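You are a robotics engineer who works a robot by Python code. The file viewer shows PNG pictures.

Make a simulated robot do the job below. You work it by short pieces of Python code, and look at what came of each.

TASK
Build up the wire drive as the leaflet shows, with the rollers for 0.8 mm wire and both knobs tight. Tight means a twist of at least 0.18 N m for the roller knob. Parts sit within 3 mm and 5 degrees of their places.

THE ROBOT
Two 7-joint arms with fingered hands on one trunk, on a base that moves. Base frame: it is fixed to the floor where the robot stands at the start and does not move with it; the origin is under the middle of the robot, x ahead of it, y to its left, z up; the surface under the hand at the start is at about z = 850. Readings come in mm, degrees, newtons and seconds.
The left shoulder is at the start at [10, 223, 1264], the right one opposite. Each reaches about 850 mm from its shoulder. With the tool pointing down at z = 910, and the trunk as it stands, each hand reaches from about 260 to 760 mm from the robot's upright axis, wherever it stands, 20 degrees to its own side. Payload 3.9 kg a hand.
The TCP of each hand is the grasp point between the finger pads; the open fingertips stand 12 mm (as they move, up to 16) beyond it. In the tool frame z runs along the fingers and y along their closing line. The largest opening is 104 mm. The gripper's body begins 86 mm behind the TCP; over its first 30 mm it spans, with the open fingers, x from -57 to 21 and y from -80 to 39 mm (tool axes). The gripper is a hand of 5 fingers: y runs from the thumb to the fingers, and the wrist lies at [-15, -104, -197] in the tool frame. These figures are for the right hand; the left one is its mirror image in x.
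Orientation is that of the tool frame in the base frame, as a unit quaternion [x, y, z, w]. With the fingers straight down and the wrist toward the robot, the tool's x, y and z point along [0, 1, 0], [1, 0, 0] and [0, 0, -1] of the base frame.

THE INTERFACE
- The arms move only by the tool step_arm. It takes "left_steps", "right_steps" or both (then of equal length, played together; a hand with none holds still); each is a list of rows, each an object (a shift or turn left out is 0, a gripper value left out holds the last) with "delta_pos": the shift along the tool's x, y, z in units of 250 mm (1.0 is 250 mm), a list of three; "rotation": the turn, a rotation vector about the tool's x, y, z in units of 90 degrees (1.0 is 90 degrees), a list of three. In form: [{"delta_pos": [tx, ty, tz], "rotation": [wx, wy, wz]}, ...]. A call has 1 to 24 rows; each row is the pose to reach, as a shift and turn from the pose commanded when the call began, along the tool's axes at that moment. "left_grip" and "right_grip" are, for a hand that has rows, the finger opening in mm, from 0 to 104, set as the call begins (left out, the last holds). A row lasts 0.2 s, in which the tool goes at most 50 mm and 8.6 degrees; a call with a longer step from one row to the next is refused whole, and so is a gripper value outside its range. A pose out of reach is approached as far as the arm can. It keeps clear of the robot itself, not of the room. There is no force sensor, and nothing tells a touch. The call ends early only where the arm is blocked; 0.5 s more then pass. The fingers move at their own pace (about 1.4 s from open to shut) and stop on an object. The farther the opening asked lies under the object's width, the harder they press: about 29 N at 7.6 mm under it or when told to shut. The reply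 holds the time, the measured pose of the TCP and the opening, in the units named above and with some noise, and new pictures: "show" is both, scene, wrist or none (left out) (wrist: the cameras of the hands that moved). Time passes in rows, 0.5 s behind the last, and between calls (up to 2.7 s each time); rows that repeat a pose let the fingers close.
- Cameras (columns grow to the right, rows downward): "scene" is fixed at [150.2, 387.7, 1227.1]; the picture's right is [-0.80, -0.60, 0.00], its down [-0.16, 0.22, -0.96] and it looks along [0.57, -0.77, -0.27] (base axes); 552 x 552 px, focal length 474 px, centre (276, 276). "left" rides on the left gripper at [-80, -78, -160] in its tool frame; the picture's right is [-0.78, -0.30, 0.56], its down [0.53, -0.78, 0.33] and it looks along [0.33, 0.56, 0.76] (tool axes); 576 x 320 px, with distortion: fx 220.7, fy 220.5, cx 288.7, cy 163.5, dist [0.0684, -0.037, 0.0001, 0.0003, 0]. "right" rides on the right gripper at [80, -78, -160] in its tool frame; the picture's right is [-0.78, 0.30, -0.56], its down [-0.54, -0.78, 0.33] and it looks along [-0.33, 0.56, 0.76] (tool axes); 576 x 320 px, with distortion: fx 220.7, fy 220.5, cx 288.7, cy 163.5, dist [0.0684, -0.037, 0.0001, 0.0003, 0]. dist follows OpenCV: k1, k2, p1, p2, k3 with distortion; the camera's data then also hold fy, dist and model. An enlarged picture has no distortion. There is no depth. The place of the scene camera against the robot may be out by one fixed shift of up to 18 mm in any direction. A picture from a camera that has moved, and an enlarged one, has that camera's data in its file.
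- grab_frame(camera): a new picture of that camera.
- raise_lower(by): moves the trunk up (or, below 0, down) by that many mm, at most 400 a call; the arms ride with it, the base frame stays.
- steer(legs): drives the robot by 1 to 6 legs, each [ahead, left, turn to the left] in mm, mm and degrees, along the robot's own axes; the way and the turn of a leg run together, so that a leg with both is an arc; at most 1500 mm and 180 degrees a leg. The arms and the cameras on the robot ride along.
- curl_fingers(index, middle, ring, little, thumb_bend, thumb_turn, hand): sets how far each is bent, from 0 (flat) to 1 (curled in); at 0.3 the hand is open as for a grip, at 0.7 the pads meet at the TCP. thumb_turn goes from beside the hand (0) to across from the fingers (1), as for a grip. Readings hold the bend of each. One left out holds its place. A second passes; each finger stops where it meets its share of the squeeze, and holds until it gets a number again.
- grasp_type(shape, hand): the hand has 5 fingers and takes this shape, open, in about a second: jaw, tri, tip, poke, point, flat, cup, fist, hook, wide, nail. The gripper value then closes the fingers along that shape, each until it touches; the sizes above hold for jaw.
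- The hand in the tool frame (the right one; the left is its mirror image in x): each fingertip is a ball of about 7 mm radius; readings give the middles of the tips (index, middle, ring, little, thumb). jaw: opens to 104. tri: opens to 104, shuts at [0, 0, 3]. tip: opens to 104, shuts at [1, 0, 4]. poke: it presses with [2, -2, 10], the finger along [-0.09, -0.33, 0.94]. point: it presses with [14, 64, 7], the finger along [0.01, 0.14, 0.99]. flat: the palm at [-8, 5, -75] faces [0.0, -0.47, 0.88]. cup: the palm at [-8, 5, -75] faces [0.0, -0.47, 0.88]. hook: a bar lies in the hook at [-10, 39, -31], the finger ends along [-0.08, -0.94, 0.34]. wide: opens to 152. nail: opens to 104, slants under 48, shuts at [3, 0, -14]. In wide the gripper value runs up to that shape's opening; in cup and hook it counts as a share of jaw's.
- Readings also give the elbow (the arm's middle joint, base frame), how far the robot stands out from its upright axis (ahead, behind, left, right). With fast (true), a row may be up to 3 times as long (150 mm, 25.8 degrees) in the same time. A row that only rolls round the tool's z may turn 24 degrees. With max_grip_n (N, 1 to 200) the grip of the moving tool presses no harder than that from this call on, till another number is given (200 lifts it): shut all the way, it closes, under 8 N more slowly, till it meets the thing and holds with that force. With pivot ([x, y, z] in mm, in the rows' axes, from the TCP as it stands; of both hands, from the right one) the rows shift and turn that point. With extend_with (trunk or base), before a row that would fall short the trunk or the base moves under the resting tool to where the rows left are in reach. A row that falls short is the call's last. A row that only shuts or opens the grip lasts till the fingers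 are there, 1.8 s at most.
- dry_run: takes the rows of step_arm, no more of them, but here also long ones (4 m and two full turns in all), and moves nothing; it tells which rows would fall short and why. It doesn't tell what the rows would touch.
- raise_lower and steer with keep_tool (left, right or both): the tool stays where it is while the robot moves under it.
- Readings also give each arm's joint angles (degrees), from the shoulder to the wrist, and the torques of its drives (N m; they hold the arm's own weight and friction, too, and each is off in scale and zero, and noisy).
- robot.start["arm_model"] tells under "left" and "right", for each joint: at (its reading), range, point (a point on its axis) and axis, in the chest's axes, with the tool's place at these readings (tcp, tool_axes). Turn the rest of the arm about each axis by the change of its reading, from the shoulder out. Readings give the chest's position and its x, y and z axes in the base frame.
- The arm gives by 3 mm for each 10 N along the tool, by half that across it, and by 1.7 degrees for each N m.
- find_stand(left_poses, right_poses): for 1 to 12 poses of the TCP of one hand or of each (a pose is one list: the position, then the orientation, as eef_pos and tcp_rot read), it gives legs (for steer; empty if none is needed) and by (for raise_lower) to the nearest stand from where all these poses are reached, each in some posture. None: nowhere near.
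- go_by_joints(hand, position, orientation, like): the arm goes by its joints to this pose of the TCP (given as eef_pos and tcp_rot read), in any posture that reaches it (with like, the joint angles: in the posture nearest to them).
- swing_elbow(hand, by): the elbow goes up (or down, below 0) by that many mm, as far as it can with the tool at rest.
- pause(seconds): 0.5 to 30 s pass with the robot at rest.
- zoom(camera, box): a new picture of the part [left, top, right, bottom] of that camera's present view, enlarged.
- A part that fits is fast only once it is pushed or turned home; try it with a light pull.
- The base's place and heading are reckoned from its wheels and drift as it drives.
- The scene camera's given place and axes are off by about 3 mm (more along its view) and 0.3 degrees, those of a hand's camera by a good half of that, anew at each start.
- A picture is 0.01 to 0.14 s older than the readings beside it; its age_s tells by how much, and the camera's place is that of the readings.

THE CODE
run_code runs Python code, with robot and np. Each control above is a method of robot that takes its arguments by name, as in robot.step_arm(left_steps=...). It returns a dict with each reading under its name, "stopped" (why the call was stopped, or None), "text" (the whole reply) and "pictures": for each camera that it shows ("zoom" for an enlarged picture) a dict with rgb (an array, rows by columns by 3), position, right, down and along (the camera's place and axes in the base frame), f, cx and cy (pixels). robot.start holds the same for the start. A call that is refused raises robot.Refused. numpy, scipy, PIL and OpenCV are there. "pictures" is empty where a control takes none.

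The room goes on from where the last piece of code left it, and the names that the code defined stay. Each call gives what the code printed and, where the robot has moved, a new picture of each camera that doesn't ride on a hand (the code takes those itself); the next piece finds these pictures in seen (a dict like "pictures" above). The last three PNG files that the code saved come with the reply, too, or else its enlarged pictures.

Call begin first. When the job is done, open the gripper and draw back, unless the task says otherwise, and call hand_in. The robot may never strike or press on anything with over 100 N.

Request:
begin()

```text
The code runs in /workdir/runs/start0.
t: 0.0
left_eef_pos: [541.6, -4.6, 1213.1]
left_tcp_rot: [0.707, 0.707, 0.0, 0.0]
left_width: 103.8
left_shape: jaw
left_bend: [0.3, 0.3, 0.3, 0.3, 0.3, 0.97]
left_fingertips: [[-6.6, 58.1, 2.6], [11.5, 59.2, 4.2], [28.8, 59.8, 0.2], [43.1, 56.8, -18.5], [-0.1, -58.5, 1.8]]
left_joint angles: [88.7, 9.5, -60.3, 83.8, 48.8, -103.4, 59.0]
left_joint torques: [15.5, 0.52, 10.97, 1.47, -0.78, 0.51, -0.03]
left_elbow: [335.0, 260.0, 1265.7]
right_eef_pos: [360.1, -485.3, 1139.2]
right_tcp_rot: [0.707, 0.707, 0.0, -0.001]
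right_width: 103.7
right_shape: jaw
right_bend: [0.3, 0.3, 0.3, 0.3, 0.3, 0.97]
right_fingertips: [[6.5, 57.3, 2.8], [-11.3, 59.1, 3.7], [-27.8, 59.0, -0.2], [-42.8, 56.7, -19.1], [-0.4, -58.7, 2.1]]
right_joint angles: [20.3, 50.1, 32.9, 114.4, 57.4, -113.3, 0.0]
right_joint torques: [8.48, 12.41, 1.97, 1.97, 0.04, 0.66, 0.18]
right_elbow: [96.0, -480.5, 1080.6]
trunk travel left (down, up): [-378.0, 14.0]
robot x, y, heading: [-1.9, -1.2, 0.0]
stands out: [617.0, 312.0, 331.0, 562.0]
chest position: [-29.1, -1.6, 1264.2]
chest axes: [[1.0, 0.0, -0.0024], [0.0, 1.0, 0.002], [0.0024, -0.002, 1.0]]
at 0 s; pictures: scene
```

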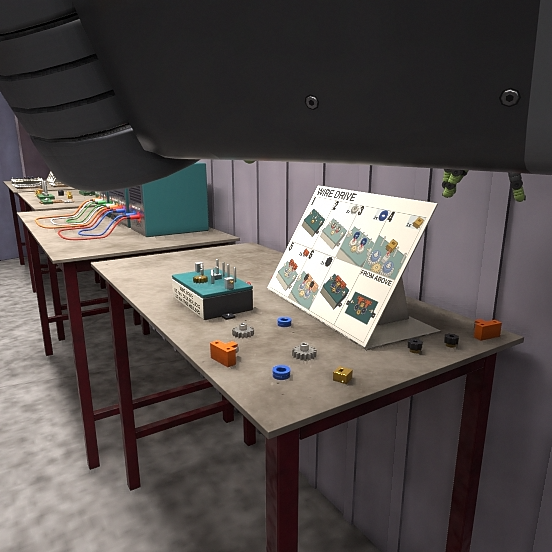

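```python
from PIL import Image
import json
print(robot.start.keys())
print(robot.start["arm_model"])
def save(p,name):
    Image.fromarray(np.asarray(p['rgb']).astype(np.uint8)).save(name)
r=robot.zoom(camera='scene',box=[260,175,445,360]); save(r['pictures']['zoom'],'a.png')
print(r['pictures']['zoom']['rgb'].shape)
r=robot.zoom(camera='scene',box=[160,240,270,350]); save(r['pictures']['zoom'],'b.png')
r=robot.zoom(camera='scene',box=[190,260,380,450]); save(r['pictures']['zoom'],'c.png')
print({k:v for k,v in r['pictures']['zoom'].items() if k!='rgb'})
```

```text
dict_keys(['stopped', 'text', 't', 'left_eef_pos', 'left_tcp_rot', 'left_width', 'left_shape', 'left_bend', 'left_fingertips', 'left_joint angles', 'left_joint torques', 'left_elbow', 'right_eef_pos', 'right_tcp_rot', 'right_width', 'right_shape', 'right_bend', 'right_fingertips', 'right_joint angles', 'right_joint torques', 'right_elbow', 'trunk travel left (down, up)', 'robot x, y, heading', 'stands out', 'chest position', 'chest axes', 'pictures', 'arm_model'])
{'left': {'at': [88.69, 9.5, -60.26, 83.79, 48.76, -103.37, 59.01], 'range': [[-66.0, 170.0], [-23.0, 147.0], [-147.0, 147.0], [2.0, 144.0], [-164.0, 164.0], [-115.0, 115.0], [-172.0, 172.0]], 'point': [[38.5, 156.1, 0.3], [38.5, 225.6, 0.2], [135.4, 241.8, -2.0], [364.6, 262.5, 3.0], [409.0, 187.1, 48.8], [462.4, 15.9, 149.5], [495.6, 15.7, 105.6]], 'axis': [[0.0, -1.0, 0.002], [0.0216, 0.002, 0.9998], [-0.9861, -0.1649, 0.0216], [0.0631, -0.4911, -0.8688], [-0.2596, 0.8325, -0.4894], [-0.6831, -0.5165, -0.5163], [-0.6041, 0.0023, 0.7969]], 'slides': [False, False, False, False, False, False, False], 'tcp': [567.4, 0.3, -47.4], 'tool_axes': [[-0.0001, 1.0, -0.003], [1.0, 0.0001, 0.0029], [0.0029, -0.003, -1.0]]}, 'right': {'at': [20.31, 50.13, 32.88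, 114.4, 57.38, -113.34, -0.04], 'range': [[-66.0, 170.0], [-23.0, 147.0], [-147.0, 147.0], [2.0, 144.0], [-164.0, 164.0], [-115.0, 115.0], [-172.0, 172.0]], 'point': [[38.5, -151.0, 0.9], [38.5, -220.5, 1.1], [60.4, -296.1, -57.8], [124.4, -479.3, -181.6], [181.5, -496.0, -102.7], [282.8, -495.6, 76.3], [316.0, -495.7, 32.4]], 'axis': [[0.0, -1.0, 0.002], [-0.9374, -0.0007, -0.3482], [0.2232, -0.7687, -0.5994], [-0.7333, -0.5375, 0.4164], [0.4927, 0.0019, 0.8702], [-0.0006, -1.0, 0.0026], [0.6039, -0.0024, -0.7971]], 'slides': [False, False, False, False, False, False, False], 'tcp': [387.7, -481.2, -120.7], 'tool_axes': [[0.0, 1.0, -0.003], [1.0, 0.0, 0.0026], [0.0026, -0.003, -1.0]]}}
(552, 552, 3)
{'position': array([ 150.2,  387.7, 1227.1]), 'right': array([-0.8036, -0.5952,  0.    ]), 'down': array([-0.1636,  0.2209, -0.9615]), 'along': array([ 0.5722, -0.7726, -0.2749]), 'f': 1375.6, 'cx': 249.9, 'cy': 46.5, 'age_s': 0.069}
at 0 s; pictures: a.png, b.png, c.png
```

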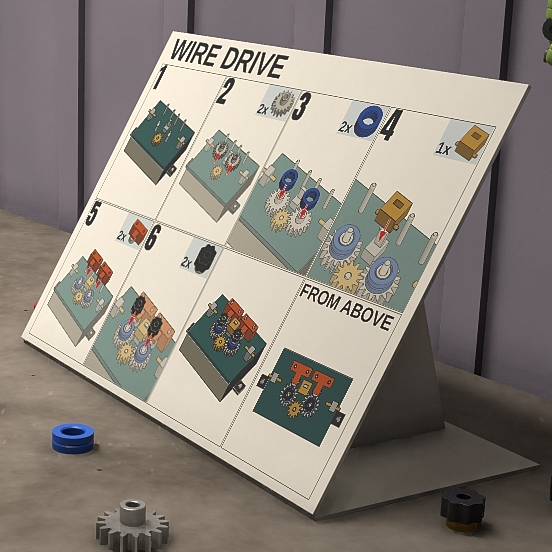

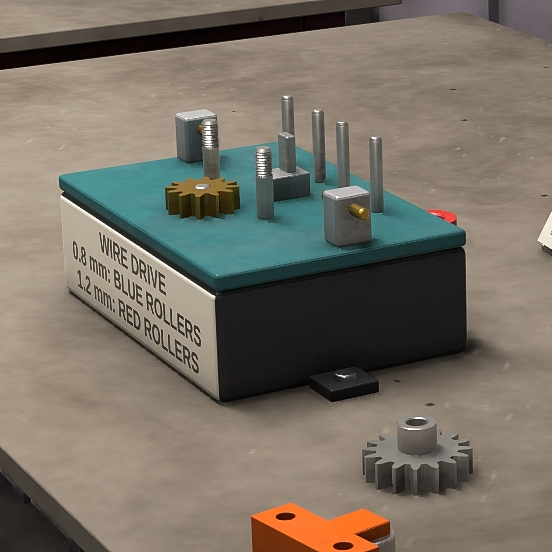

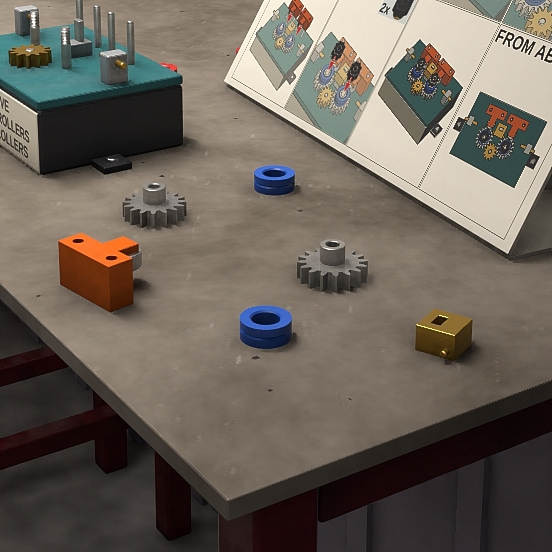

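```python
def Z(cam,box,name):
    r=robot.zoom(camera=cam,box=box); save(r['pictures']['zoom'],name); return r['pictures']['zoom']
Z('scene',[295,190,375,270],'a.png')
Z('scene',[335,195,425,285],'b.png')
Z('scene',[268,238,358,328],'c.png')
```

```text
at 0 s; pictures: a.png, b.png, c.png
```

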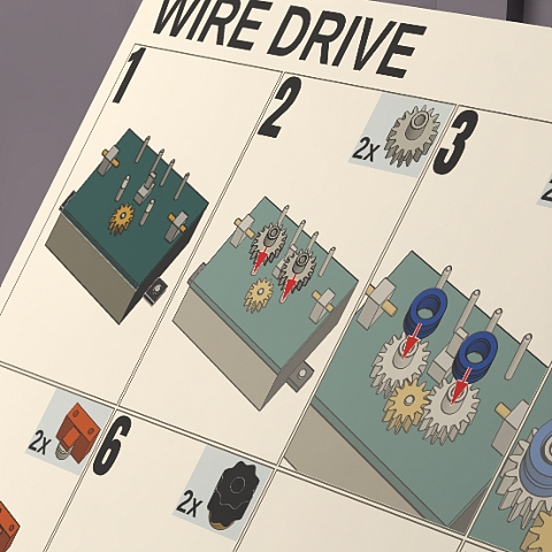

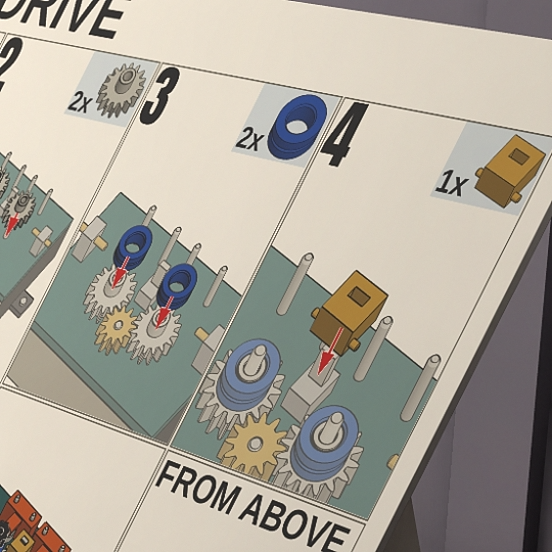

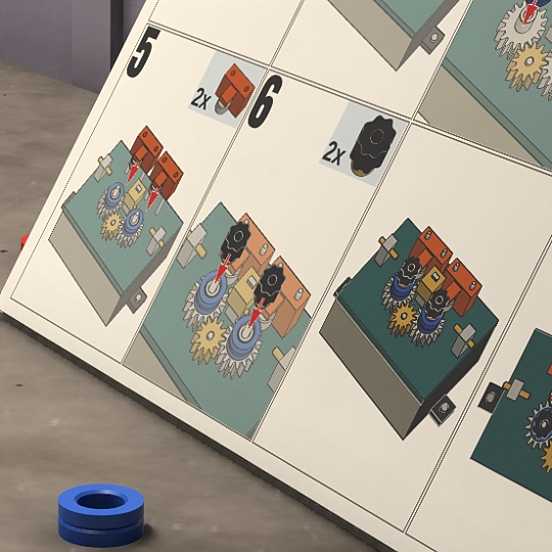

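```python
Z('scene',[315,255,395,335],'a.png')
r=robot.grab_frame(camera='left'); save(r['pictures']['left'],'b.png')
print({k:v for k,v in r['pictures']['left'].items() if k!='rgb'})
r=robot.grab_frame(camera='right'); save(r['pictures']['right'],'c.png')
print({k:v for k,v in r['pictures']['right'].items() if k!='rgb'})
```

```text
{'position': array([ 461.4,  -86. , 1373.7]), 'right': array([-0.2962, -0.7761, -0.5567]), 'down': array([-0.7769,  0.5349, -0.3322]), 'along': array([ 0.5556,  0.3341, -0.7613]), 'f': 220.7, 'cx': 288.7, 'cy': 163.5, 'fy': 220.5, 'dist': array([ 0.0684, -0.037 ,  0.0001,  0.0003,  0.    ]), 'model': 'radial', 'age_s': 0.036}
{'position': array([ 282.8, -406.1, 1297.3]), 'right': array([ 0.2973, -0.7762,  0.556 ]), 'down': array([-0.7771, -0.5351, -0.3314]), 'along': array([ 0.5548, -0.3336, -0.7622]), 'f': 220.7, 'cx': 288.7, 'cy': 163.5, 'fy': 220.5, 'dist': array([ 0.0684, -0.037 ,  0.0001,  0.0003,  0.    ]), 'model': 'radial', 'age_s': 0.047}
at 0 s; pictures: a.png, b.png, c.png
```

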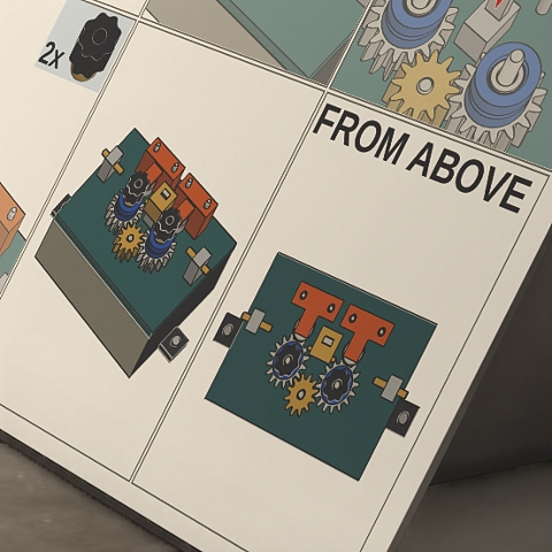

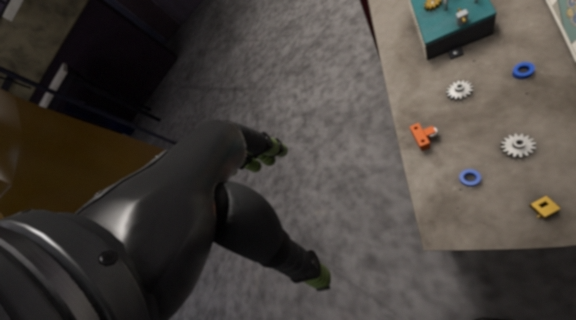

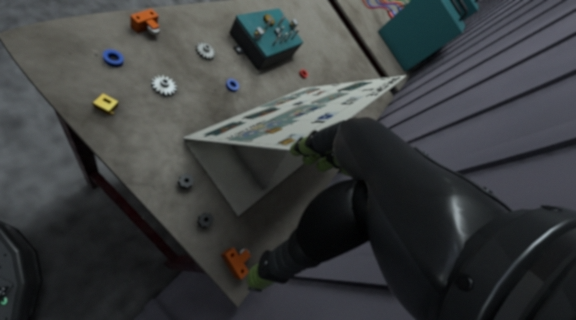

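```python
import cv2
from scipy.spatial.transform import Rotation as R
np.set_printoptions(precision=2,suppress=True,linewidth=150)
def ray(p,u,v):
    f=p['f']; fy=p.get('fy',f)
    if 'dist' in p and p.get('dist') is not None:
        K=np.array([[f,0,p['cx']],[0,fy,p['cy']],[0,0,1]])
        x,y=cv2.undistortPointsIter(np.array([[[u,v]]],float),K,np.array(p['dist'],float),None,None,(cv2.TERM_CRITERIA_COUNT,30,0))[0,0]
    else:
        x=(u-p['cx'])/f; y=(v-p['cy'])/fy
    d=np.array(p['right'])*x+np.array(p['down'])*y+np.array(p['along'])
    return np.array(p['position'],float),d/np.linalg.norm(d)
def onz(p,u,v,z):
    o,d=ray(p,u,v); return o+d*(z-o[2])/d[2]
def proj(p,X):
    X=np.asarray(X,float)-np.array(p['position'])
    x=X@np.array(p['right'])/(X@np.array(p['along'])); y=X@np.array(p['down'])/(X@np.array(p['along']))
    f=p['f']; fy=p.get('fy',f)
    if 'dist' in p and p.get('dist') is not None:
        k1,k2,p1,p2,k3=p['dist']; r2=x*x+y*y; k=1+k1*r2+k2*r2*r2+k3*r2**3
        x,y=x*k+2*p1*x*y+p2*(r2+2*x*x), y*k+p1*(r2+2*y*y)+2*p2*x*y
    return np.array([p['cx']+f*x,p['cy']+fy*y]).T
def tri(obs):
    A=np.zeros((3,3));b=np.zeros(3)
    for p,u,v in obs:
        o,d=ray(p,u,v); M=np.eye(3)-np.outer(d,d); A+=M; b+=M@o
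    X=np.linalg.solve(A,b)
    res=[np.linalg.norm(np.cross(X-ray(p,u,v)[0],ray(p,u,v)[1])) for p,u,v in obs]
    return X,np.array(res)
S=robot.grab_frame(camera='scene')['pictures']['scene']
L=robot.grab_frame(camera='left')['pictures']['left']
Rr=robot.grab_frame(camera='right')['pictures']['right']
for n,(u,v) in dict(c1=(268,434),c2=(524,337),c3=(92,262),c4=(245,243),gear1=(243,334),gear2=(304,355),r1=(284,324),r2=(282,375),guide=(343,379),arm1=(224,360),k1=(415,350),k2=(451,343),arm2=(487,336),b1=(204,320),b2=(253,310),b3=(174,298),l1=(364,348),l2=(268,289),l3=(440,331)).items():
    print(n,onz(S,u,v,850))
print(tri([(S,304,346),(L,518,143),(Rr,164,84)]))
print(tri([(S,282,369),(L,470,176),(Rr,113,57)]))
print(tri([(S,284,319),(L,524,68),(Rr,232,85)]))
print(tri([(S,268,433),(L,422,249),(Rr,1,38)]))
print(tri([(S,436,209),(Rr,189,139)]))
```

```text
c1 [486.44 -48.33 850.  ]
c2 [ 273.35 -610.81  850.  ]
c3 [1510.84 -450.49  850.  ]
c4 [1304.26 -970.99  850.  ]
gear1 [ 734.24 -288.43  850.  ]
gear2 [ 581.06 -280.14  850.  ]
r1 [ 699.12 -382.22  850.  ]
r2 [ 568.41 -193.84  850.  ]
guide [ 479.66 -242.37  850.  ]
arm1 [ 684.72 -177.81  850.  ]
k1 [ 425.8  -421.91  850.  ]
k2 [ 381.49 -494.43  850.  ]
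arm2 [ 334.   -572.16  850.  ]
b1 [ 853.36 -297.21  850.  ]
b2 [ 807.48 -410.3   850.  ]
b3 [1020.7  -360.57  850.  ]
l1 [ 506.59 -373.14  850.  ]
l2 [ 877.73 -559.1   850.  ]
l3 [ 418.32 -542.01  850.  ]
(array([ 584.74, -279.4 ,  867.81]), array([3.24, 4.78, 2.6 ]))
(array([ 572.01, -191.95,  862.96]), array([4.44, 4.68, 2.39]))
(array([ 701.05, -379.71,  863.27]), array([3.29, 5.23, 3.21]))
(array([495.66, -54.4 , 843.77]), array([3.64, 4.8 , 1.51]))
(array([ 390.3 , -389.92, 1114.78]), array([11.26, 11.26]))
at 0 s; pictures: none, as the robot has not moved
```

```python
def montage(imgs,name,cols=3):
    h=max(i.shape[0] for i in imgs); w=max(i.shape[1] for i in imgs)
    rows=(len(imgs)+cols-1)//cols
    M=np.zeros((rows*h,cols*w,3),np.uint8)
    for k,i in enumerate(imgs):
        M[(k//cols)*h:(k//cols)*h+i.shape[0],(k%cols)*w:(k%cols)*w+i.shape[1]]=i
    Image.fromarray(M).save(name)
def zs(u,v,s=46,cam='scene'):
    return robot.zoom(camera=cam,box=[u-s,v-s,u+s,v+s])['pictures']['zoom']
P0={}
P0['a']=zs(435,340); P0['b']=zs(480,332); P0['c']=zs(315,365); P0['d']=zs(235,345)
montage([P0[k]['rgb'] for k in 'abcd'],'a.png',2)
z=robot.zoom(camera='right',box=[150,160,290,300])['pictures']['zoom']; save(z,'b.png'); print(z['rgb'].shape,z['f'])
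z=robot.zoom(camera='right',box=[80,0,330,130])['pictures']['zoom']; save(z,'c.png'); print(z['rgb'].shape,z['f'])
```

```text
(320, 576, 3) 514.0
(320, 576, 3) 518.2
at 0 s; pictures: a.png, b.png, c.png
```

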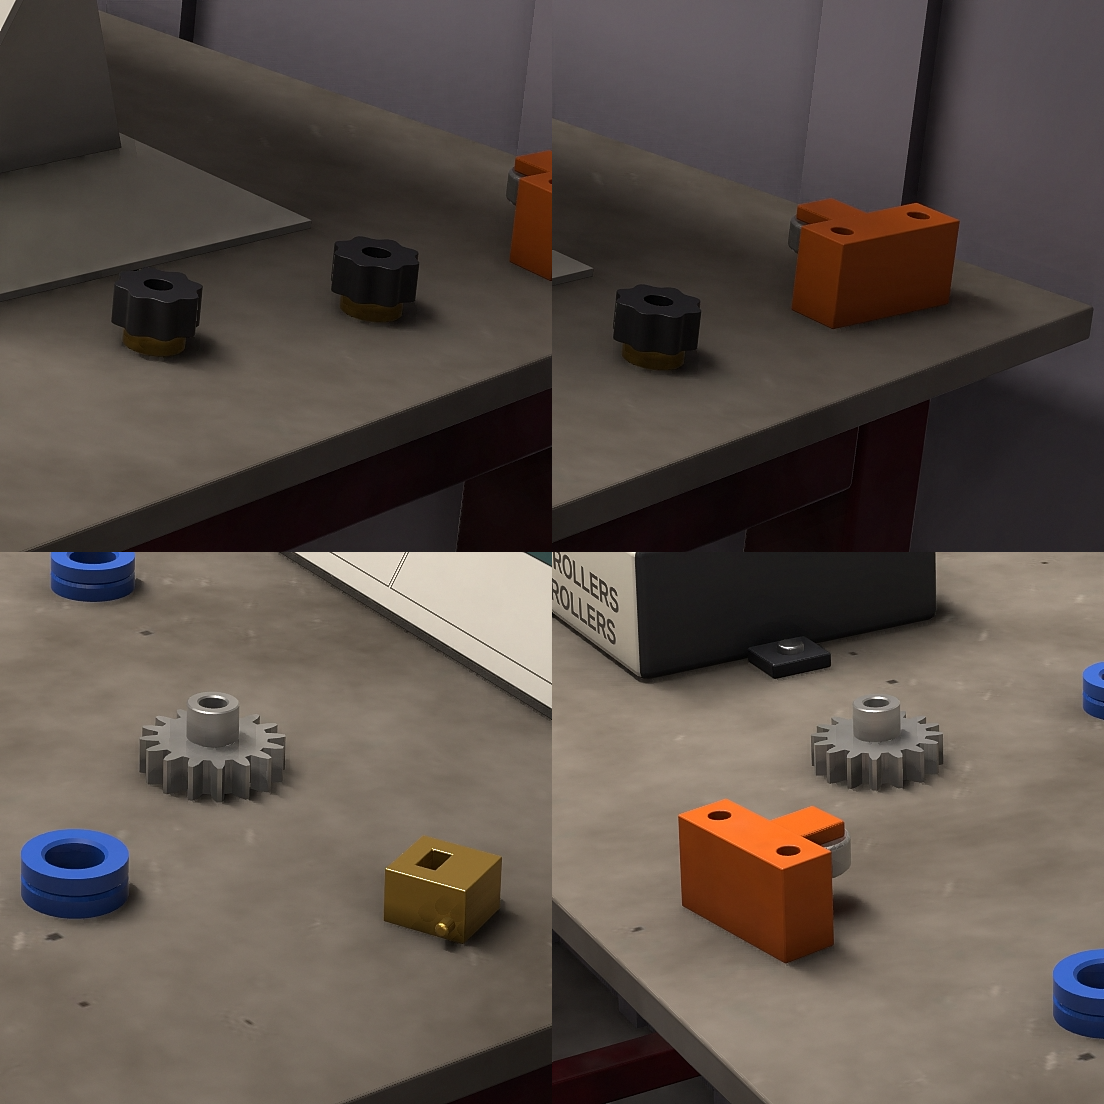

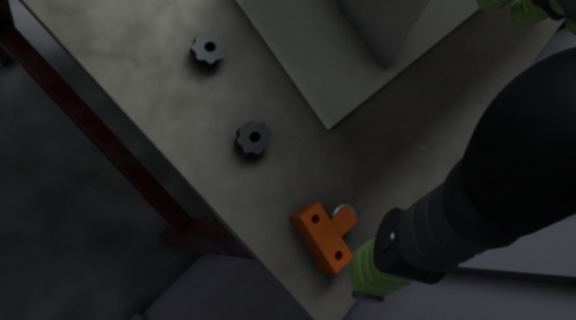

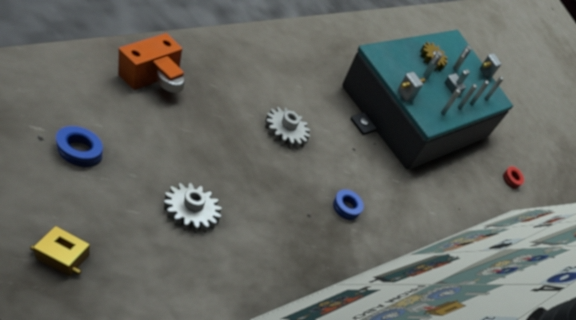

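```python
U=np.array([0.931,-0.366,0]);U/=np.linalg.norm(U); W=np.array([U[1],-U[0],0]); C1=np.array([486.4,-48.3,0])
def uw(X): X=np.asarray(X,float); return np.array([(X-C1)@U,(X-C1)@W,X[2]])
def xy(u,w,z): return C1+u*U+w*W+np.array([0,0,z])
for px in [(300,478),(350,515),(400,548)]: print('wall foot',uw(onz(S,*px,0)))
o,d=ray(S,436.5,203); 
for u0 in (130,140,150):
    t=(u0-uw(o)[0])/(d@U); print(uw(o+t*d))
print(tri([(S,437,203),(Rr,186,139)]), uw(tri([(S,437,203),(Rr,186,139)])[0]))
rs=[robot.pause(seconds=0.5) for i in range(6)]
for r in rs: print(r['t'],r['left_eef_pos'],r['left_tcp_rot'],r['right_eef_pos'],r['right_tcp_rot'],r['left_width'],r['robot x, y, heading'])
print(rs[-1]['text'])
```

```text
wall foot [761.51 595.79   0.  ]
wall foot [519.81 635.11   0.  ]
wall foot [332.3  678.51   0.  ]
[ 130.    452.55 1113.46]
[ 140.    464.75 1111.57]
[ 150.    476.96 1109.68]
(array([ 386.77, -388.16, 1123.81]), array([13.64, 13.64])) [  31.62  352.74 1123.81]
0.5 [541.7, -4.3, 1213.0] [0.707, 0.707, 0.0, -0.001] [360.1, -484.9, 1138.7] [0.707, 0.707, 0.0, -0.001] 103.8 [-1.9, -1.2, 0.0]
1.0 [541.7, -4.2, 1213.0] [0.707, 0.707, 0.0, -0.001] [360.0, -484.9, 1137.7] [0.707, 0.707, 0.0, -0.001] 103.8 [-1.9, -1.2, 0.0]
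1.5 [541.7, -4.3, 1213.0] [0.707, 0.707, 0.0, -0.001] [360.1, -484.9, 1137.7] [0.707, 0.707, 0.0, -0.001] 103.8 [-1.9, -1.2, 0.0]
2.0 [541.7, -4.3, 1213.0] [0.707, 0.707, 0.0, -0.001] [360.1, -484.9, 1137.8] [0.707, 0.707, 0.0, -0.001] 103.8 [-1.9, -1.2, 0.0]
2.5 [541.7, -4.3, 1213.0] [0.707, 0.707, 0.0, -0.001] [360.1, -484.9, 1137.8] [0.707, 0.707, 0.0, -0.001] 103.8 [-1.9, -1.2, 0.0]
3.1 [541.7, -4.3, 1213.0] [0.707, 0.707, 0.0, -0.001] [360.1, -484.9, 1137.8] [0.707, 0.707, 0.0, -0.001] 103.8 [-1.9, -1.2, 0.0]
t: 3.1
left_eef_pos: [541.7, -4.3, 1213.0]
left_tcp_rot: [0.707, 0.707, 0.0, -0.001]
left_width: 103.8
left_shape: jaw
left_bend: [0.3, 0.3, 0.3, 0.3, 0.3, 0.97]
left_fingertips: [[-6.6, 58.1, 2.6], [11.5, 59.2, 4.2], [28.8, 59.8, 0.2], [43.1, 56.8, -18.5], [-0.1, -58.5, 1.8]]
left_joint angles: [88.7, 9.5, -60.3, 83.7, 48.8, -103.4, 58.9]
left_joint torques: [15.44, 0.62, 10.97, 1.36, -0.78, 0.53, -0.01]
left_elbow: [335.0, 260.0, 1265.7]
right_eef_pos: [360.1, -484.9, 1137.8]
right_tcp_rot: [0.707, 0.707, 0.0, -0.001]
right_width: 103.7
right_shape: jaw
right_bend: [0.3, 0.3, 0.3, 0.3, 0.3, 0.97]
right_fingertips: [[6.5, 57.3, 2.8], [-11.3, 59.1, 3.7], [-27.8, 59.0, -0.2], [-42.8, 56.7, -19.1], [-0.4, -58.7, 2.1]]
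right_joint angles: [20.3, 50.1, 32.8, 114.4, 57.4, -113.4, 0.0]
right_joint torques: [8.33, 12.55, 2.06, 1.93, 0.05, 0.69, 0.19]
right_elbow: [96.0, -480.5, 1080.6]
trunk travel left (down, up): [-378.0, 14.0]
robot x, y, heading: [-1.9, -1.2, 0.0]
stands out: [617.0, 312.0, 331.0, 561.0]
chest position: [-29.2, -1.6, 1264.2]
chest axes: [[1.0, 0.0, -0.0024], [0.0, 1.0, 0.002], [0.0024, -0.002, 1.0]]
at 3 s; pictures: scene
```

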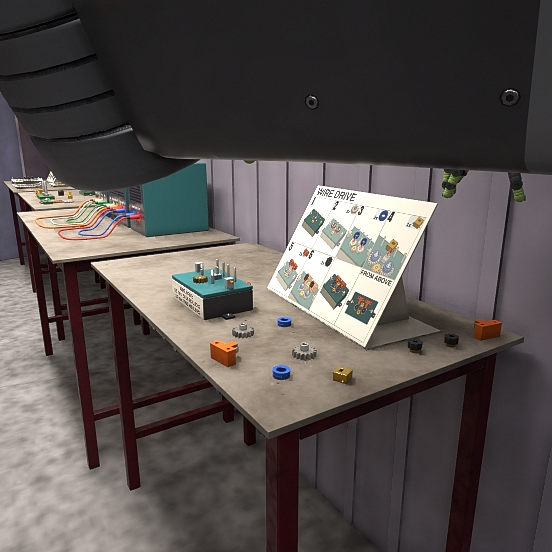

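```python
from scipy.spatial.transform import Slerp
last=rs[-1]
CMD={}
def meas(h,r=None):
    r=r or last
    return np.array(r[h+'_eef_pos'],float),R.from_quat(r[h+'_tcp_rot'])
def sync(h): CMD[h]=meas(h)
def down(yaw):
    # tool z down; tool y at heading yaw (deg) in the base frame
    return R.from_euler('z',yaw,degrees=True)*R.from_quat([0.70710678,0.70710678,0,0])
def yawof(Rt):
    y=Rt.apply([0,1,0]); return np.degrees(np.arctan2(y[1],y[0]))
sync('left');sync('right')
def rows_for(h,poses):
    p0,R0=CMD[h]
    return [dict(delta_pos=[float(x) for x in R0.inv().apply(np.asarray(p)-p0)/250],rotation=[float(x) for x in (R0.inv()*Q).as_rotvec()/(np.pi/2)]) for p,Q in poses]
def interp(a,b,step=30,astep=7.5):
    (p0,R0),(p1,R1)=a,b
    rv=(R0.inv()*R1).as_rotvec()
    n=max(1,int(np.ceil(np.linalg.norm(p1-p0)/step-1e-6)),int(np.ceil(np.degrees(np.linalg.norm(rv))/astep-1e-6)))
    return [(p0+(p1-p0)*k/n,R0*R.from_rotvec(rv*k/n)) for k in range(1,n+1)]
def play(h,poses,grip=None,show=None,force=None,quiet=False,**kw):
    global last
    for i in range(0,len(poses),24):
        ch=poses[i:i+24]
        a={h+'_steps':rows_for(h,ch)}
        if grip is not None and i==0: a[h+'_grip']=float(grip)
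        if force is not None and i==0: a['max_grip_n']=force
        if show and i+24>=len(poses): a['show']=show
        a.update(kw)
        last=robot.step_arm(**a)
        CMD[h]=ch[-1]
        if last['stopped']:
            print('STOPPED',last['stopped']); print(last['text'][:600]); sync(h); return False
    if not quiet: st(h)
    return True
def err(h):
    p,Q=meas(h); return p-CMD[h][0], np.degrees((Q*CMD[h][1].inv()).as_rotvec())
def st(h):
    p,Q=meas(h); e,a=err(h)
    print(h,'t',last['t'],'pos',p,'yaw %.1f'%yawof(Q),'err',e,'aerr',a,'w',last[h+'_width'])
def mv(h,p=None,Q=None,d=None,step=30,astep=7.5,hold=0,**kw):
    p0,R0=CMD[h]
    p1=p0.copy() if p is None else np.asarray(p,float)
    if d is not None: p1=p1+np.asarray(d,float)
    Q=R0 if Q is None else Q
    ps=interp((p0,R0),(p1,Q),step,astep); ps+= [ps[-1]]*hold
    return play(h,ps,**kw)
def dry(h,poses):
    r=robot.dry_run(**{h+'_steps':rows_for(h,poses)}); return r['text']
def shape(h,s):
    global last
    last=robot.grasp_type(shape=s,hand=h); print(s,last[h+'_width'],last[h+'_bend'],last[h+'_fingertips'])
def grip(h,w,force=None,n=1):
    play(h,[CMD[h]]*n,grip=w,force=force,quiet=True); print('grip',w,'->',last[h+'_width'],last[h+'_bend'],last[h+'_fingertips'])
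def G(cam): return robot.grab_frame(camera=cam)['pictures'][cam]
def zat(cam,X,s=46,pic=None):
    p=pic or G(cam); u,v=proj(p,X)
    H,Wd=p['rgb'].shape[:2]
    sx=s; sy=s*H/Wd
    u=min(max(u,sx),Wd-sx); v=min(max(v,sy),H-sy)
    return robot.zoom(camera=cam,box=[float(u-sx),float(v-sy),float(u+sx),float(v+sy)])['pictures']['zoom']
print(dry('left',[(np.array([500,20,1020.]),down(0))]))
mv('left',[500,20,1020],down(0))
ims=[]
for s in ['tip','tri','nail']:
    shape('left',s); grip('left',40)
    ims.append(zat('scene',CMD['left'][0]+[0,0,60],130)['rgb'])
    grip('left',10)
    ims.append(zat('scene',CMD['left'][0]+[0,0,60],130)['rgb'])
montage(ims,'a.png',3)
```

```text
every row is in reach
left fingertips at the last pose, as now bent (base frame): [[556.0, 15.0, 1018.0], [557.0, 32.0, 1017.0], [558.0, 49.0, 1021.0], [555.0, 64.0, 1040.0], [439.0, 21.0, 1019.0]]
left t 5.7 pos [ 499.5   22.7 1020.9] yaw 0.0 err [-0.5  2.7  0.9] aerr [0.08 0.08 0.  ] w 103.8
tip 103.4 [0.31, 0.92, 0.93, 0.93, 0.3, 0.97] [[-1.2, 57.5, 3.0], [8.9, -3.1, -46.0], [24.5, -6.7, -52.2], [36.3, -9.2, -56.9], [-0.1, -58.5, 1.8]]
grip 40 -> 38.5 [0.54, 0.93, 0.95, 0.96, 0.55, 1.0] [[0.3, 26.4, 4.1], [9.3, -4.1, -47.4], [24.7, -7.3, -55.3], [36.9, -7.0, -61.8], [0.7, -28.2, 3.2]]
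grip 10 -> 7.5 [0.65, 0.93, 0.95, 0.96, 0.67, 1.0] [[-1.0, 11.6, 4.1], [9.3, -4.1, -47.4], [24.4, -7.0, -55.9], [35.3, -7.9, -61.7], [-0.4, -13.5, 3.8]]
tri 95.7 [0.31, 0.34, 0.95, 0.96, 0.34, 0.98] [[-7.8, 57.9, 3.7], [9.2, 53.9, 4.6], [25.2, -7.6, -55.0], [35.3, -7.9, -61.7], [-0.4, -58.6, 2.2]]
grip 40 -> 38.5 [0.55, 0.55, 0.95, 0.96, 0.55, 1.0] [[-8.2, 27.1, 4.3], [8.9, 26.7, 4.3], [25.2, -7.6, -55.0], [37.2, -8.2, -61.7], [-0.2, -28.0, 3.7]]
grip 10 -> 9.4 [0.66, 0.66, 0.95, 0.96, 0.66, 1.0] [[-9.5, 12.5, 3.9], [8.0, 12.3, 4.1], [25.2, -7.6, -55.0], [36.6, -8.5, -61.4], [0.2, -12.2, 3.2]]
nail 90.7 [0.32, 0.91, 0.95, 0.96, 0.35, 0.98] [[-1.1, 58.7, 2.3], [8.9, -4.5, -44.1], [25.2, -7.6, -55.0], [36.6, -8.5, -61.4], [0.0, -58.3, 2.2]]
grip 40 -> 40.3 [0.64, 0.93, 0.95, 0.96, 0.43, 1.0] [[-1.0, 27.5, -13.4], [8.1, -4.4, -47.6], [25.2, -7.6, -55.0], [37.2, -8.4, -61.6], [-2.0, -28.1, -14.5]]
grip 10 -> 9.2 [0.74, 0.93, 0.95, 0.96, 0.5, 1.0] [[-2.5, 11.9, -13.6], [8.8, -4.3, -47.3], [25.2, -7.6, -55.0], [36.4, -8.6, -63.0], [-2.0, -12.9, -14.4]]
at 18 s; pictures: scene, a.png
```

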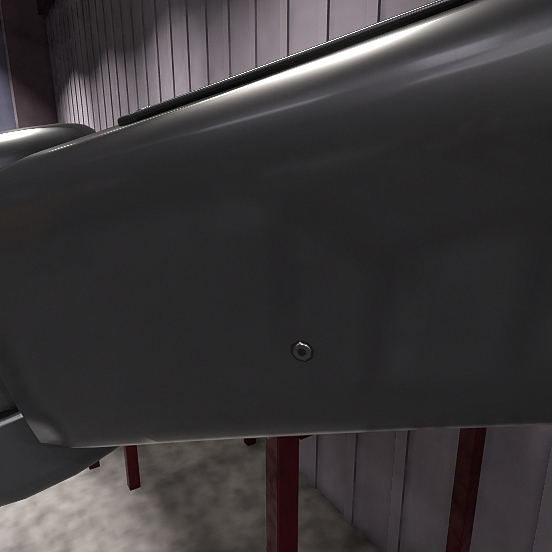

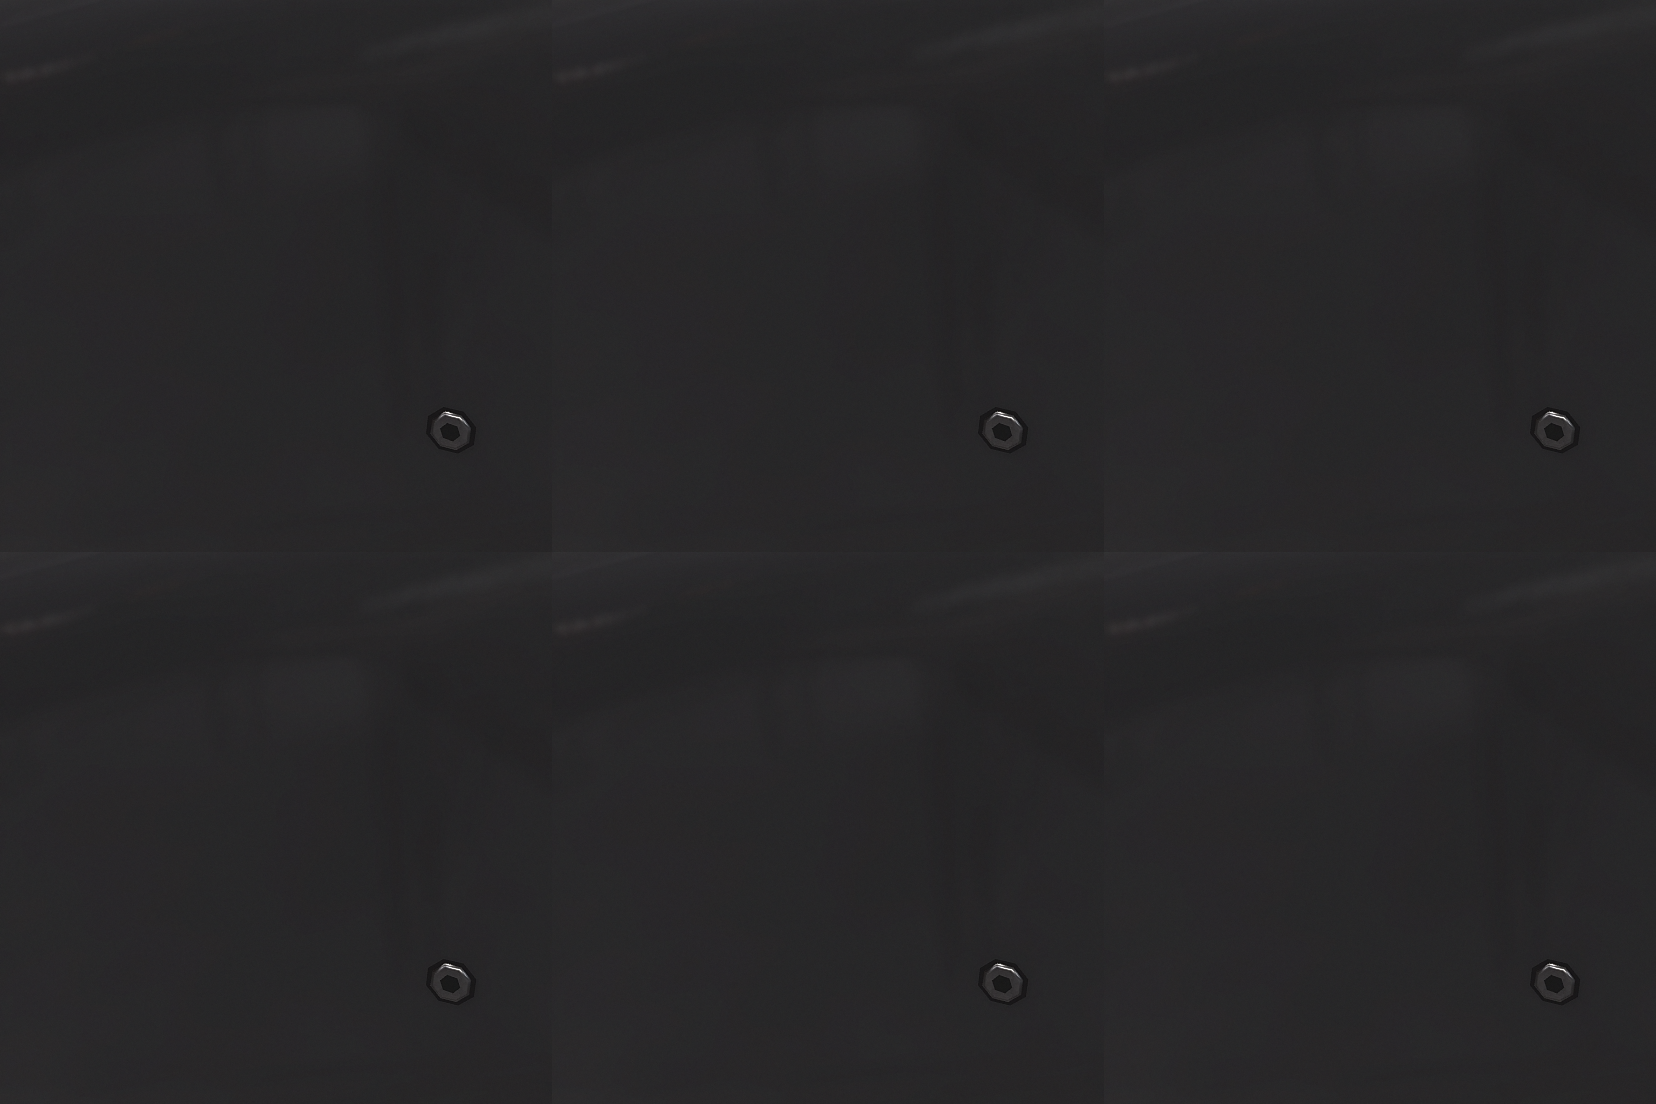

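```python
print(last['left_elbow'])
print(dry('left',[(np.array([480,150,1020.]),down(30)),(np.array([450,220,1020.]),down(75))]))
mv('left',[450,220,1020],down(70),show='wrist'); save(last['pictures']['left'],'a.png'); print(last['left_elbow'],last['left_joint angles'])
print(proj(last['pictures']['left'],[[150,388,800],[150,388,400],[150,388,0]]))
```

```text
[308.8, 328.1, 1179.5]
every row is in reach
left fingertips at the last pose, as now bent (base frame): [[454.0, 232.0, 1035.0], [438.0, 219.0, 1068.0], [422.0, 220.0, 1076.0], [411.0, 222.0, 1083.0], [446.0, 208.0, 1036.0]]
left t 20.6 pos [ 447.9  219.9 1021. ] yaw 70.0 err [-2.1 -0.1  1. ] aerr [ 0.13  0.09 -0.04] w 9.1
[278.3, 408.2, 1235.8] [84.0, 37.7, -90.9, 108.6, 59.3, -115.4, 136.0]
[[222.11 272.87]
 [309.21 268.24]
 [348.78 266.65]]
at 21 s; pictures: scene, a.png
```

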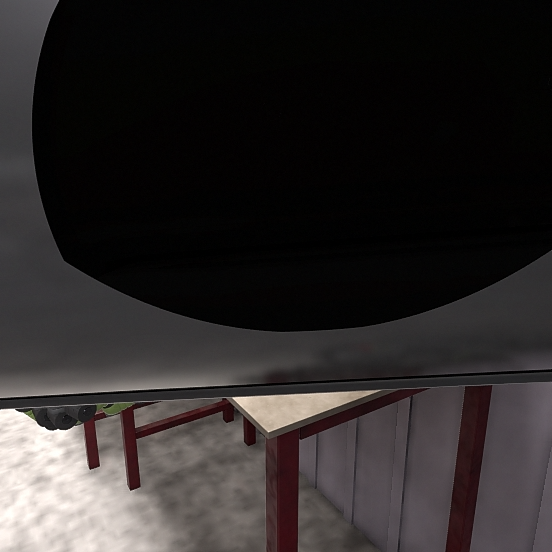

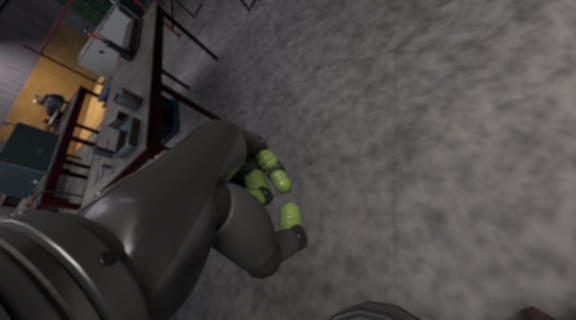

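```python
mv('left',[450,220,960],down(0)); print(last['left_elbow'])
mv('left',[360,300,860],down(0)); print(last['left_elbow'])
last=robot.swing_elbow(hand='left',by=-200); print(last['left_elbow'],last['left_joint angles']); st('left')
```

```text
left t 23.5 pos [447.7 219.4 962.3] yaw -0.0 err [-2.3 -0.6  2.3] aerr [ 0.08 -0.08 -0.  ] w 9.1
[202.2, 489.0, 1248.3]
left t 25.5 pos [357.8 302.  861. ] yaw 0.2 err [-2.2  2.   1. ] aerr [ 0.08 -0.08  0.16] w 9.1
[114.0, 533.0, 1219.9]
[-18.6, 447.2, 1027.4] [-11.5, 43.4, -8.2, 123.3, 22.0, -65.7, 30.6]
left t 28.4 pos [357.8 301.2 861. ] yaw -0.0 err [-2.2  1.2  1. ] aerr [ 0.08 -0.08  0.  ] w 9.1
at 28 s; pictures: scene
```

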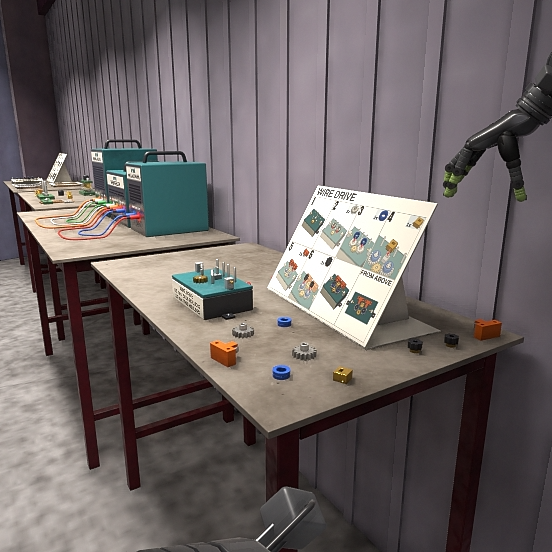

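```python
mv('right',xy(-30,330,1140))
mv('right',xy(-30,300,1000),down(-21.4))
print(last['right_elbow'],last['right_joint angles'])
ims=[];wr=[]
for s in ['tip','tri','nail']:
    shape('right',s); grip('right',30)
    ims.append(zat('scene',CMD['right'][0]+[0,0,50],60)['rgb'])
    wr.append(zat('right',CMD['right'][0],90)['rgb'])
ims.append(zat('scene',CMD['right'][0]+[0,0,120],120)['rgb'])
montage(ims,'a.png',2); montage(wr+[G('right')['rgb']],'b.png',2)
```

```text
STOPPED stopped in row 3 (right hand): the arm was blocked; the commanded pose is now the measured one
t: 29.3
left_eef_pos: [359.1, 301.3, 859.6]
left_tcp_rot: [0.706, 0.708, 0.001, 0.0]
left_width: 9.1
left_shape: nail
left_bend: [0.74, 0.93, 0.95, 0.96, 0.5, 1.0]
left_fingertips: [[-2.9, 11.9, -13.0], [8.8, -4.3, -47.3], [25.2, -7.6, -55.0], [36.4, -8.6, -63.0], [-2.0, -12.9, -14.4]]
left_joint angles: [-11.4, 43.5, -8.4, 123.3, 21.9, -65.7, 30.8]
left_joint torques: [4.92, 6.35, 8.73, 5.31, -0.39, 0.72, -0.01]
left_elbow: [-19.1, 445.3, 1028.0]
right_eef_pos: [355.9, -458.7, 1139.4]
right_tcp_rot: [0.707, 0.707, 0.003, -0.001]
right_width: 103.7
right_shape: jaw
right_bend: [0.3, 0.3, 0.3, 
STOPPED stopped in row 2 (right hand): the arm was blocked; the commanded pose is now the measured one
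t: 30.1
left_eef_pos: [357.8, 303.3, 859.8]
left_tcp_rot: [0.706, 0.708, 0.0, 0.001]
left_width: 9.1
left_shape: nail
left_bend: [0.74, 0.93, 0.95, 0.96, 0.5, 1.0]
left_fingertips: [[-2.9, 11.9, -13.0], [8.8, -4.3, -47.3], [25.2, -7.6, -55.0], [36.4, -8.6, -63.0], [-2.0, -12.9, -14.4]]
left_joint angles: [-11.4, 43.5, -8.3, 123.6, 21.9, -66.0, 30.9]
left_joint torques: [5.24, 6.11, 8.16, 4.92, -0.26, 0.69, -0.07]
left_elbow: [-20.1, 447.7, 1027.9]
right_eef_pos: [359.5, -446.9, 1132.8]
right_tcp_rot: [0.711, 0.703, 0.008, -0.003]
right_width: 103.7
right_shape: jaw
right_bend: [0.3, 0.3, 0.3, 
[79.4, -485.9, 1080.5] [14.7, 51.8, 31.2, 120.2, 60.5, -108.9, 8.4]
tip 103.4 [0.3, 0.9, 0.92, 0.93, 0.3, 0.97] [[1.2, 57.6, 3.0], [-9.0, -3.8, -42.7], [-25.8, -6.6, -50.2], [-37.1, -9.1, -56.4], [-0.4, -58.7, 2.1]]
grip 30 -> 32.7 [0.59, 0.93, 0.95, 0.96, 0.58, 1.0] [[1.5, 21.2, 3.4], [-8.7, -4.7, -47.2], [-24.3, -7.7, -55.8], [-36.8, -7.8, -61.8], [0.0, -22.1, 3.1]]
tri 96.5 [0.31, 0.34, 0.95, 0.96, 0.3, 1.0] [[7.7, 56.3, 3.7], [-10.8, 53.9, 5.9], [-24.3, -7.7, -55.8], [-36.8, -7.8, -61.8], [0.0, -58.7, 1.9]]
grip 30 -> 31.1 [0.59, 0.59, 0.95, 0.96, 0.58, 1.0] [[8.6, 21.1, 4.6], [-9.3, 20.7, 4.7], [-25.2, -7.1, -55.2], [-36.1, -8.7, -61.9], [-0.4, -22.3, 2.6]]
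nail 99.3 [0.31, 0.9, 0.95, 0.96, 0.32, 0.99] [[1.4, 57.1, 2.6], [-9.1, -2.4, -42.7], [-25.2, -7.1, -55.2], [-36.7, -7.4, -62.1], [0.1, -59.3, 1.3]]
grip 30 -> 29.9 [0.71, 0.93, 0.95, 0.96, 0.5, 1.0] [[1.7, 22.3, -14.5], [-9.0, -4.0, -47.0], [-24.8, -6.5, -55.2], [-35.7, -8.1, -62.5], [1.5, -22.5, -14.8]]
at 39 s; pictures: scene, a.png, b.png
```

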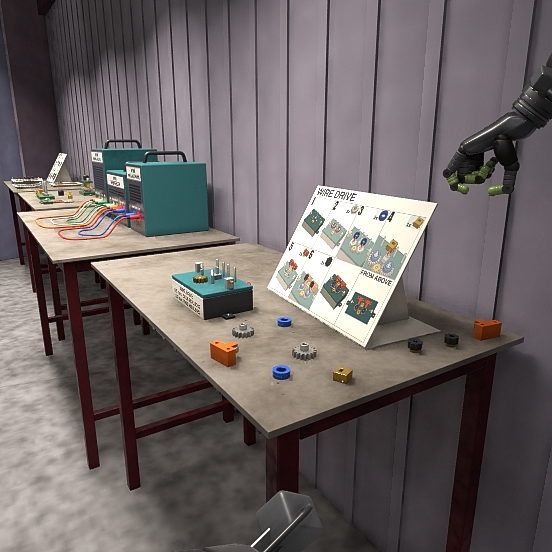

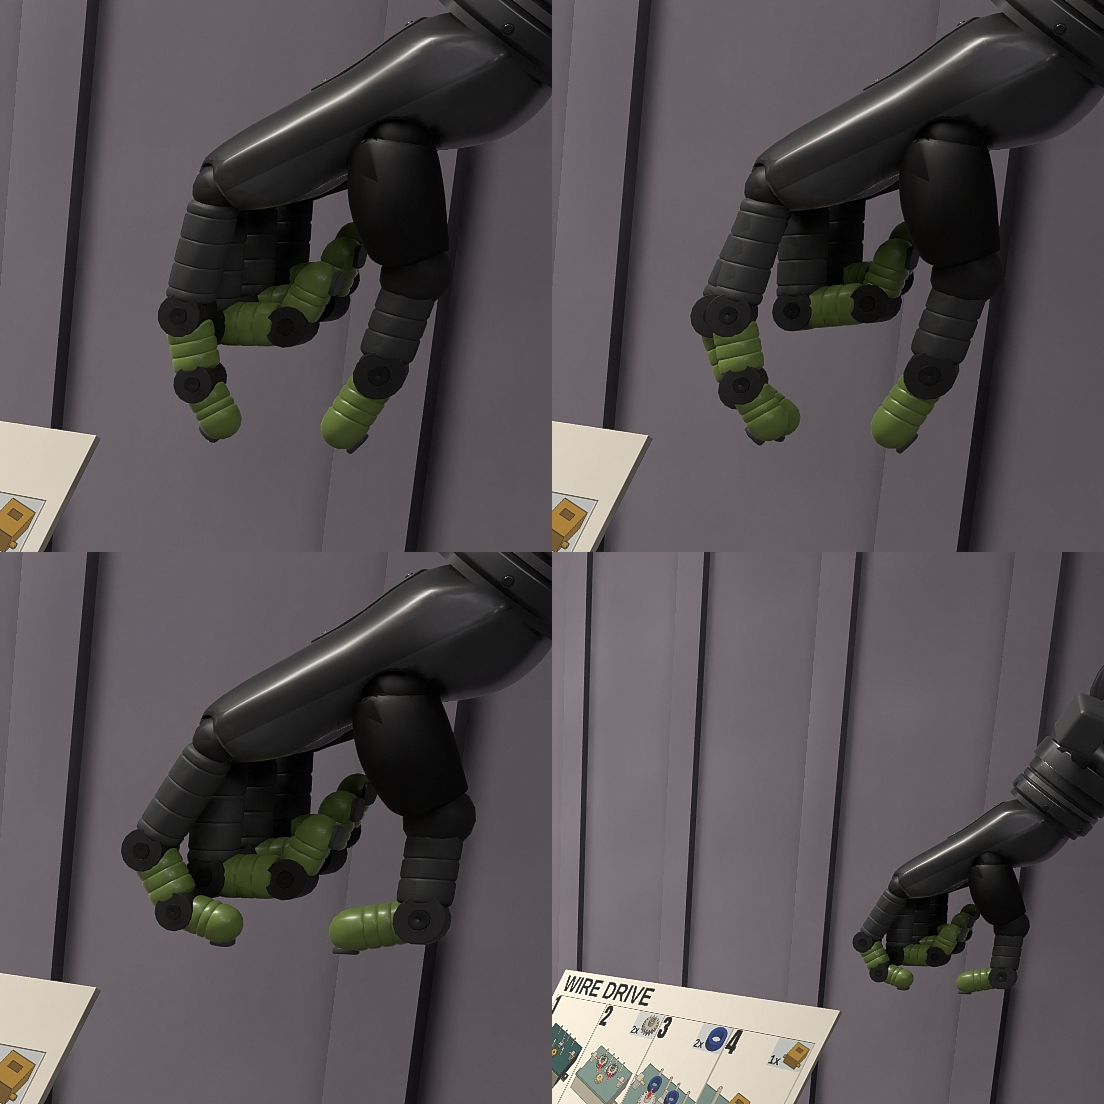

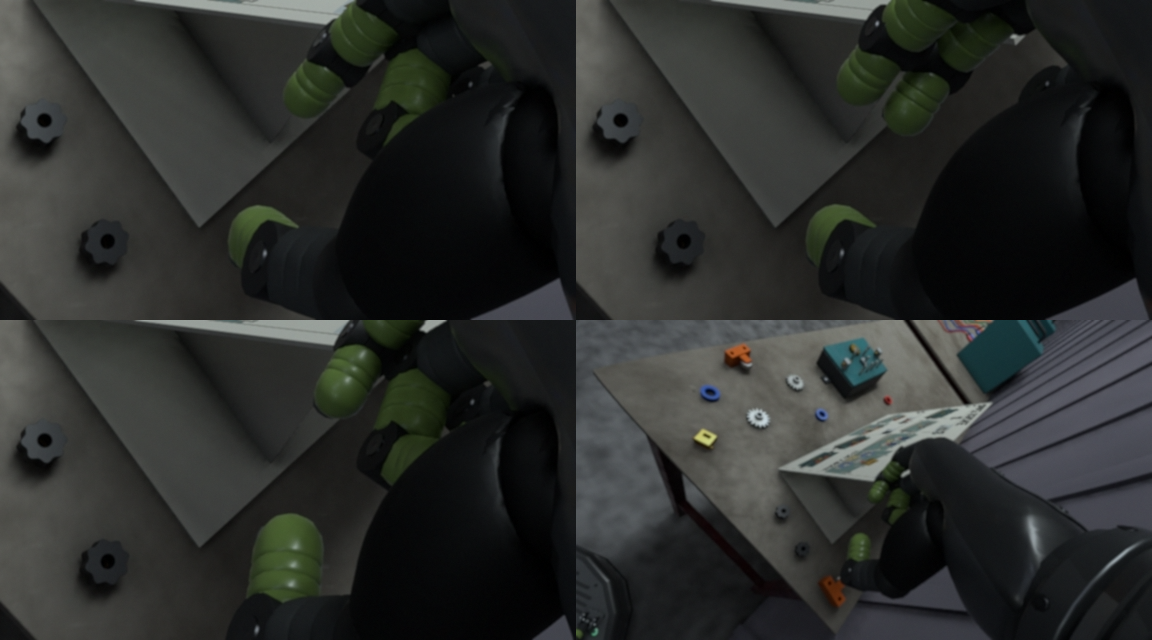

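```python
print(last['text'])
z1=Z('scene',[270,420,402,552],'a.png')
z2=Z('right',[60,200,276,320],'b.png')
z3=Z('scene',[0,170,120,290],'c.png')
print(uw(last['right_elbow']))
```

```text
t: 39.0
left_eef_pos: [357.7, 303.4, 859.8]
left_tcp_rot: [0.706, 0.708, 0.0, 0.001]
left_width: 9.1
left_shape: nail
left_bend: [0.74, 0.93, 0.95, 0.96, 0.5, 1.0]
left_fingertips: [[-2.9, 11.9, -13.0], [8.8, -4.3, -47.3], [25.2, -7.6, -55.0], [36.4, -8.6, -63.0], [-2.0, -12.9, -14.4]]
left_joint angles: [-11.4, 43.5, -8.3, 123.5, 21.9, -66.0, 30.9]
left_joint torques: [4.96, 6.11, 8.48, 5.18, -0.36, 0.74, -0.03]
left_elbow: [-18.2, 448.2, 1027.1]
right_eef_pos: [359.4, -446.8, 1132.9]
right_tcp_rot: [0.711, 0.703, 0.008, -0.004]
right_width: 29.9
right_shape: nail
right_bend: [0.71, 0.93, 0.95, 0.96, 0.5, 1.0]
right_fingertips: [[1.7, 22.3, -14.5], [-9.0, -4.0, -47.0], [-24.8, -6.5, -55.2], [-35.7, -8.1, -62.5], [1.5, -22.5, -14.8]]
right_joint angles: [14.7, 51.8, 31.2, 120.2, 60.5, -108.9, 8.4]
right_joint torques: [7.9, 15.61, 2.38, 1.79, -0.07, 0.61, 0.17]
right_elbow: [79.4, -485.9, 1080.5]
right joints allow a turn about the tool's z of: [60.0, -100.0]
trunk travel left (down, up): [-382.0, 9.0]
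robot x, y, heading: [-1.6, -0.9, 0.1]
stands out: [421.0, 310.0, 528.0, 556.0]
chest position: [-29.8, 2.6, 1266.3]
chest axes: [[1.0, 0.0022, -0.0002], [-0.0022, 1.0, -0.0022], [0.0002, 0.0022, 1.0]]
[-218.68  556.17 1080.5 ]
at 39 s; pictures: a.png, b.png, c.png
```

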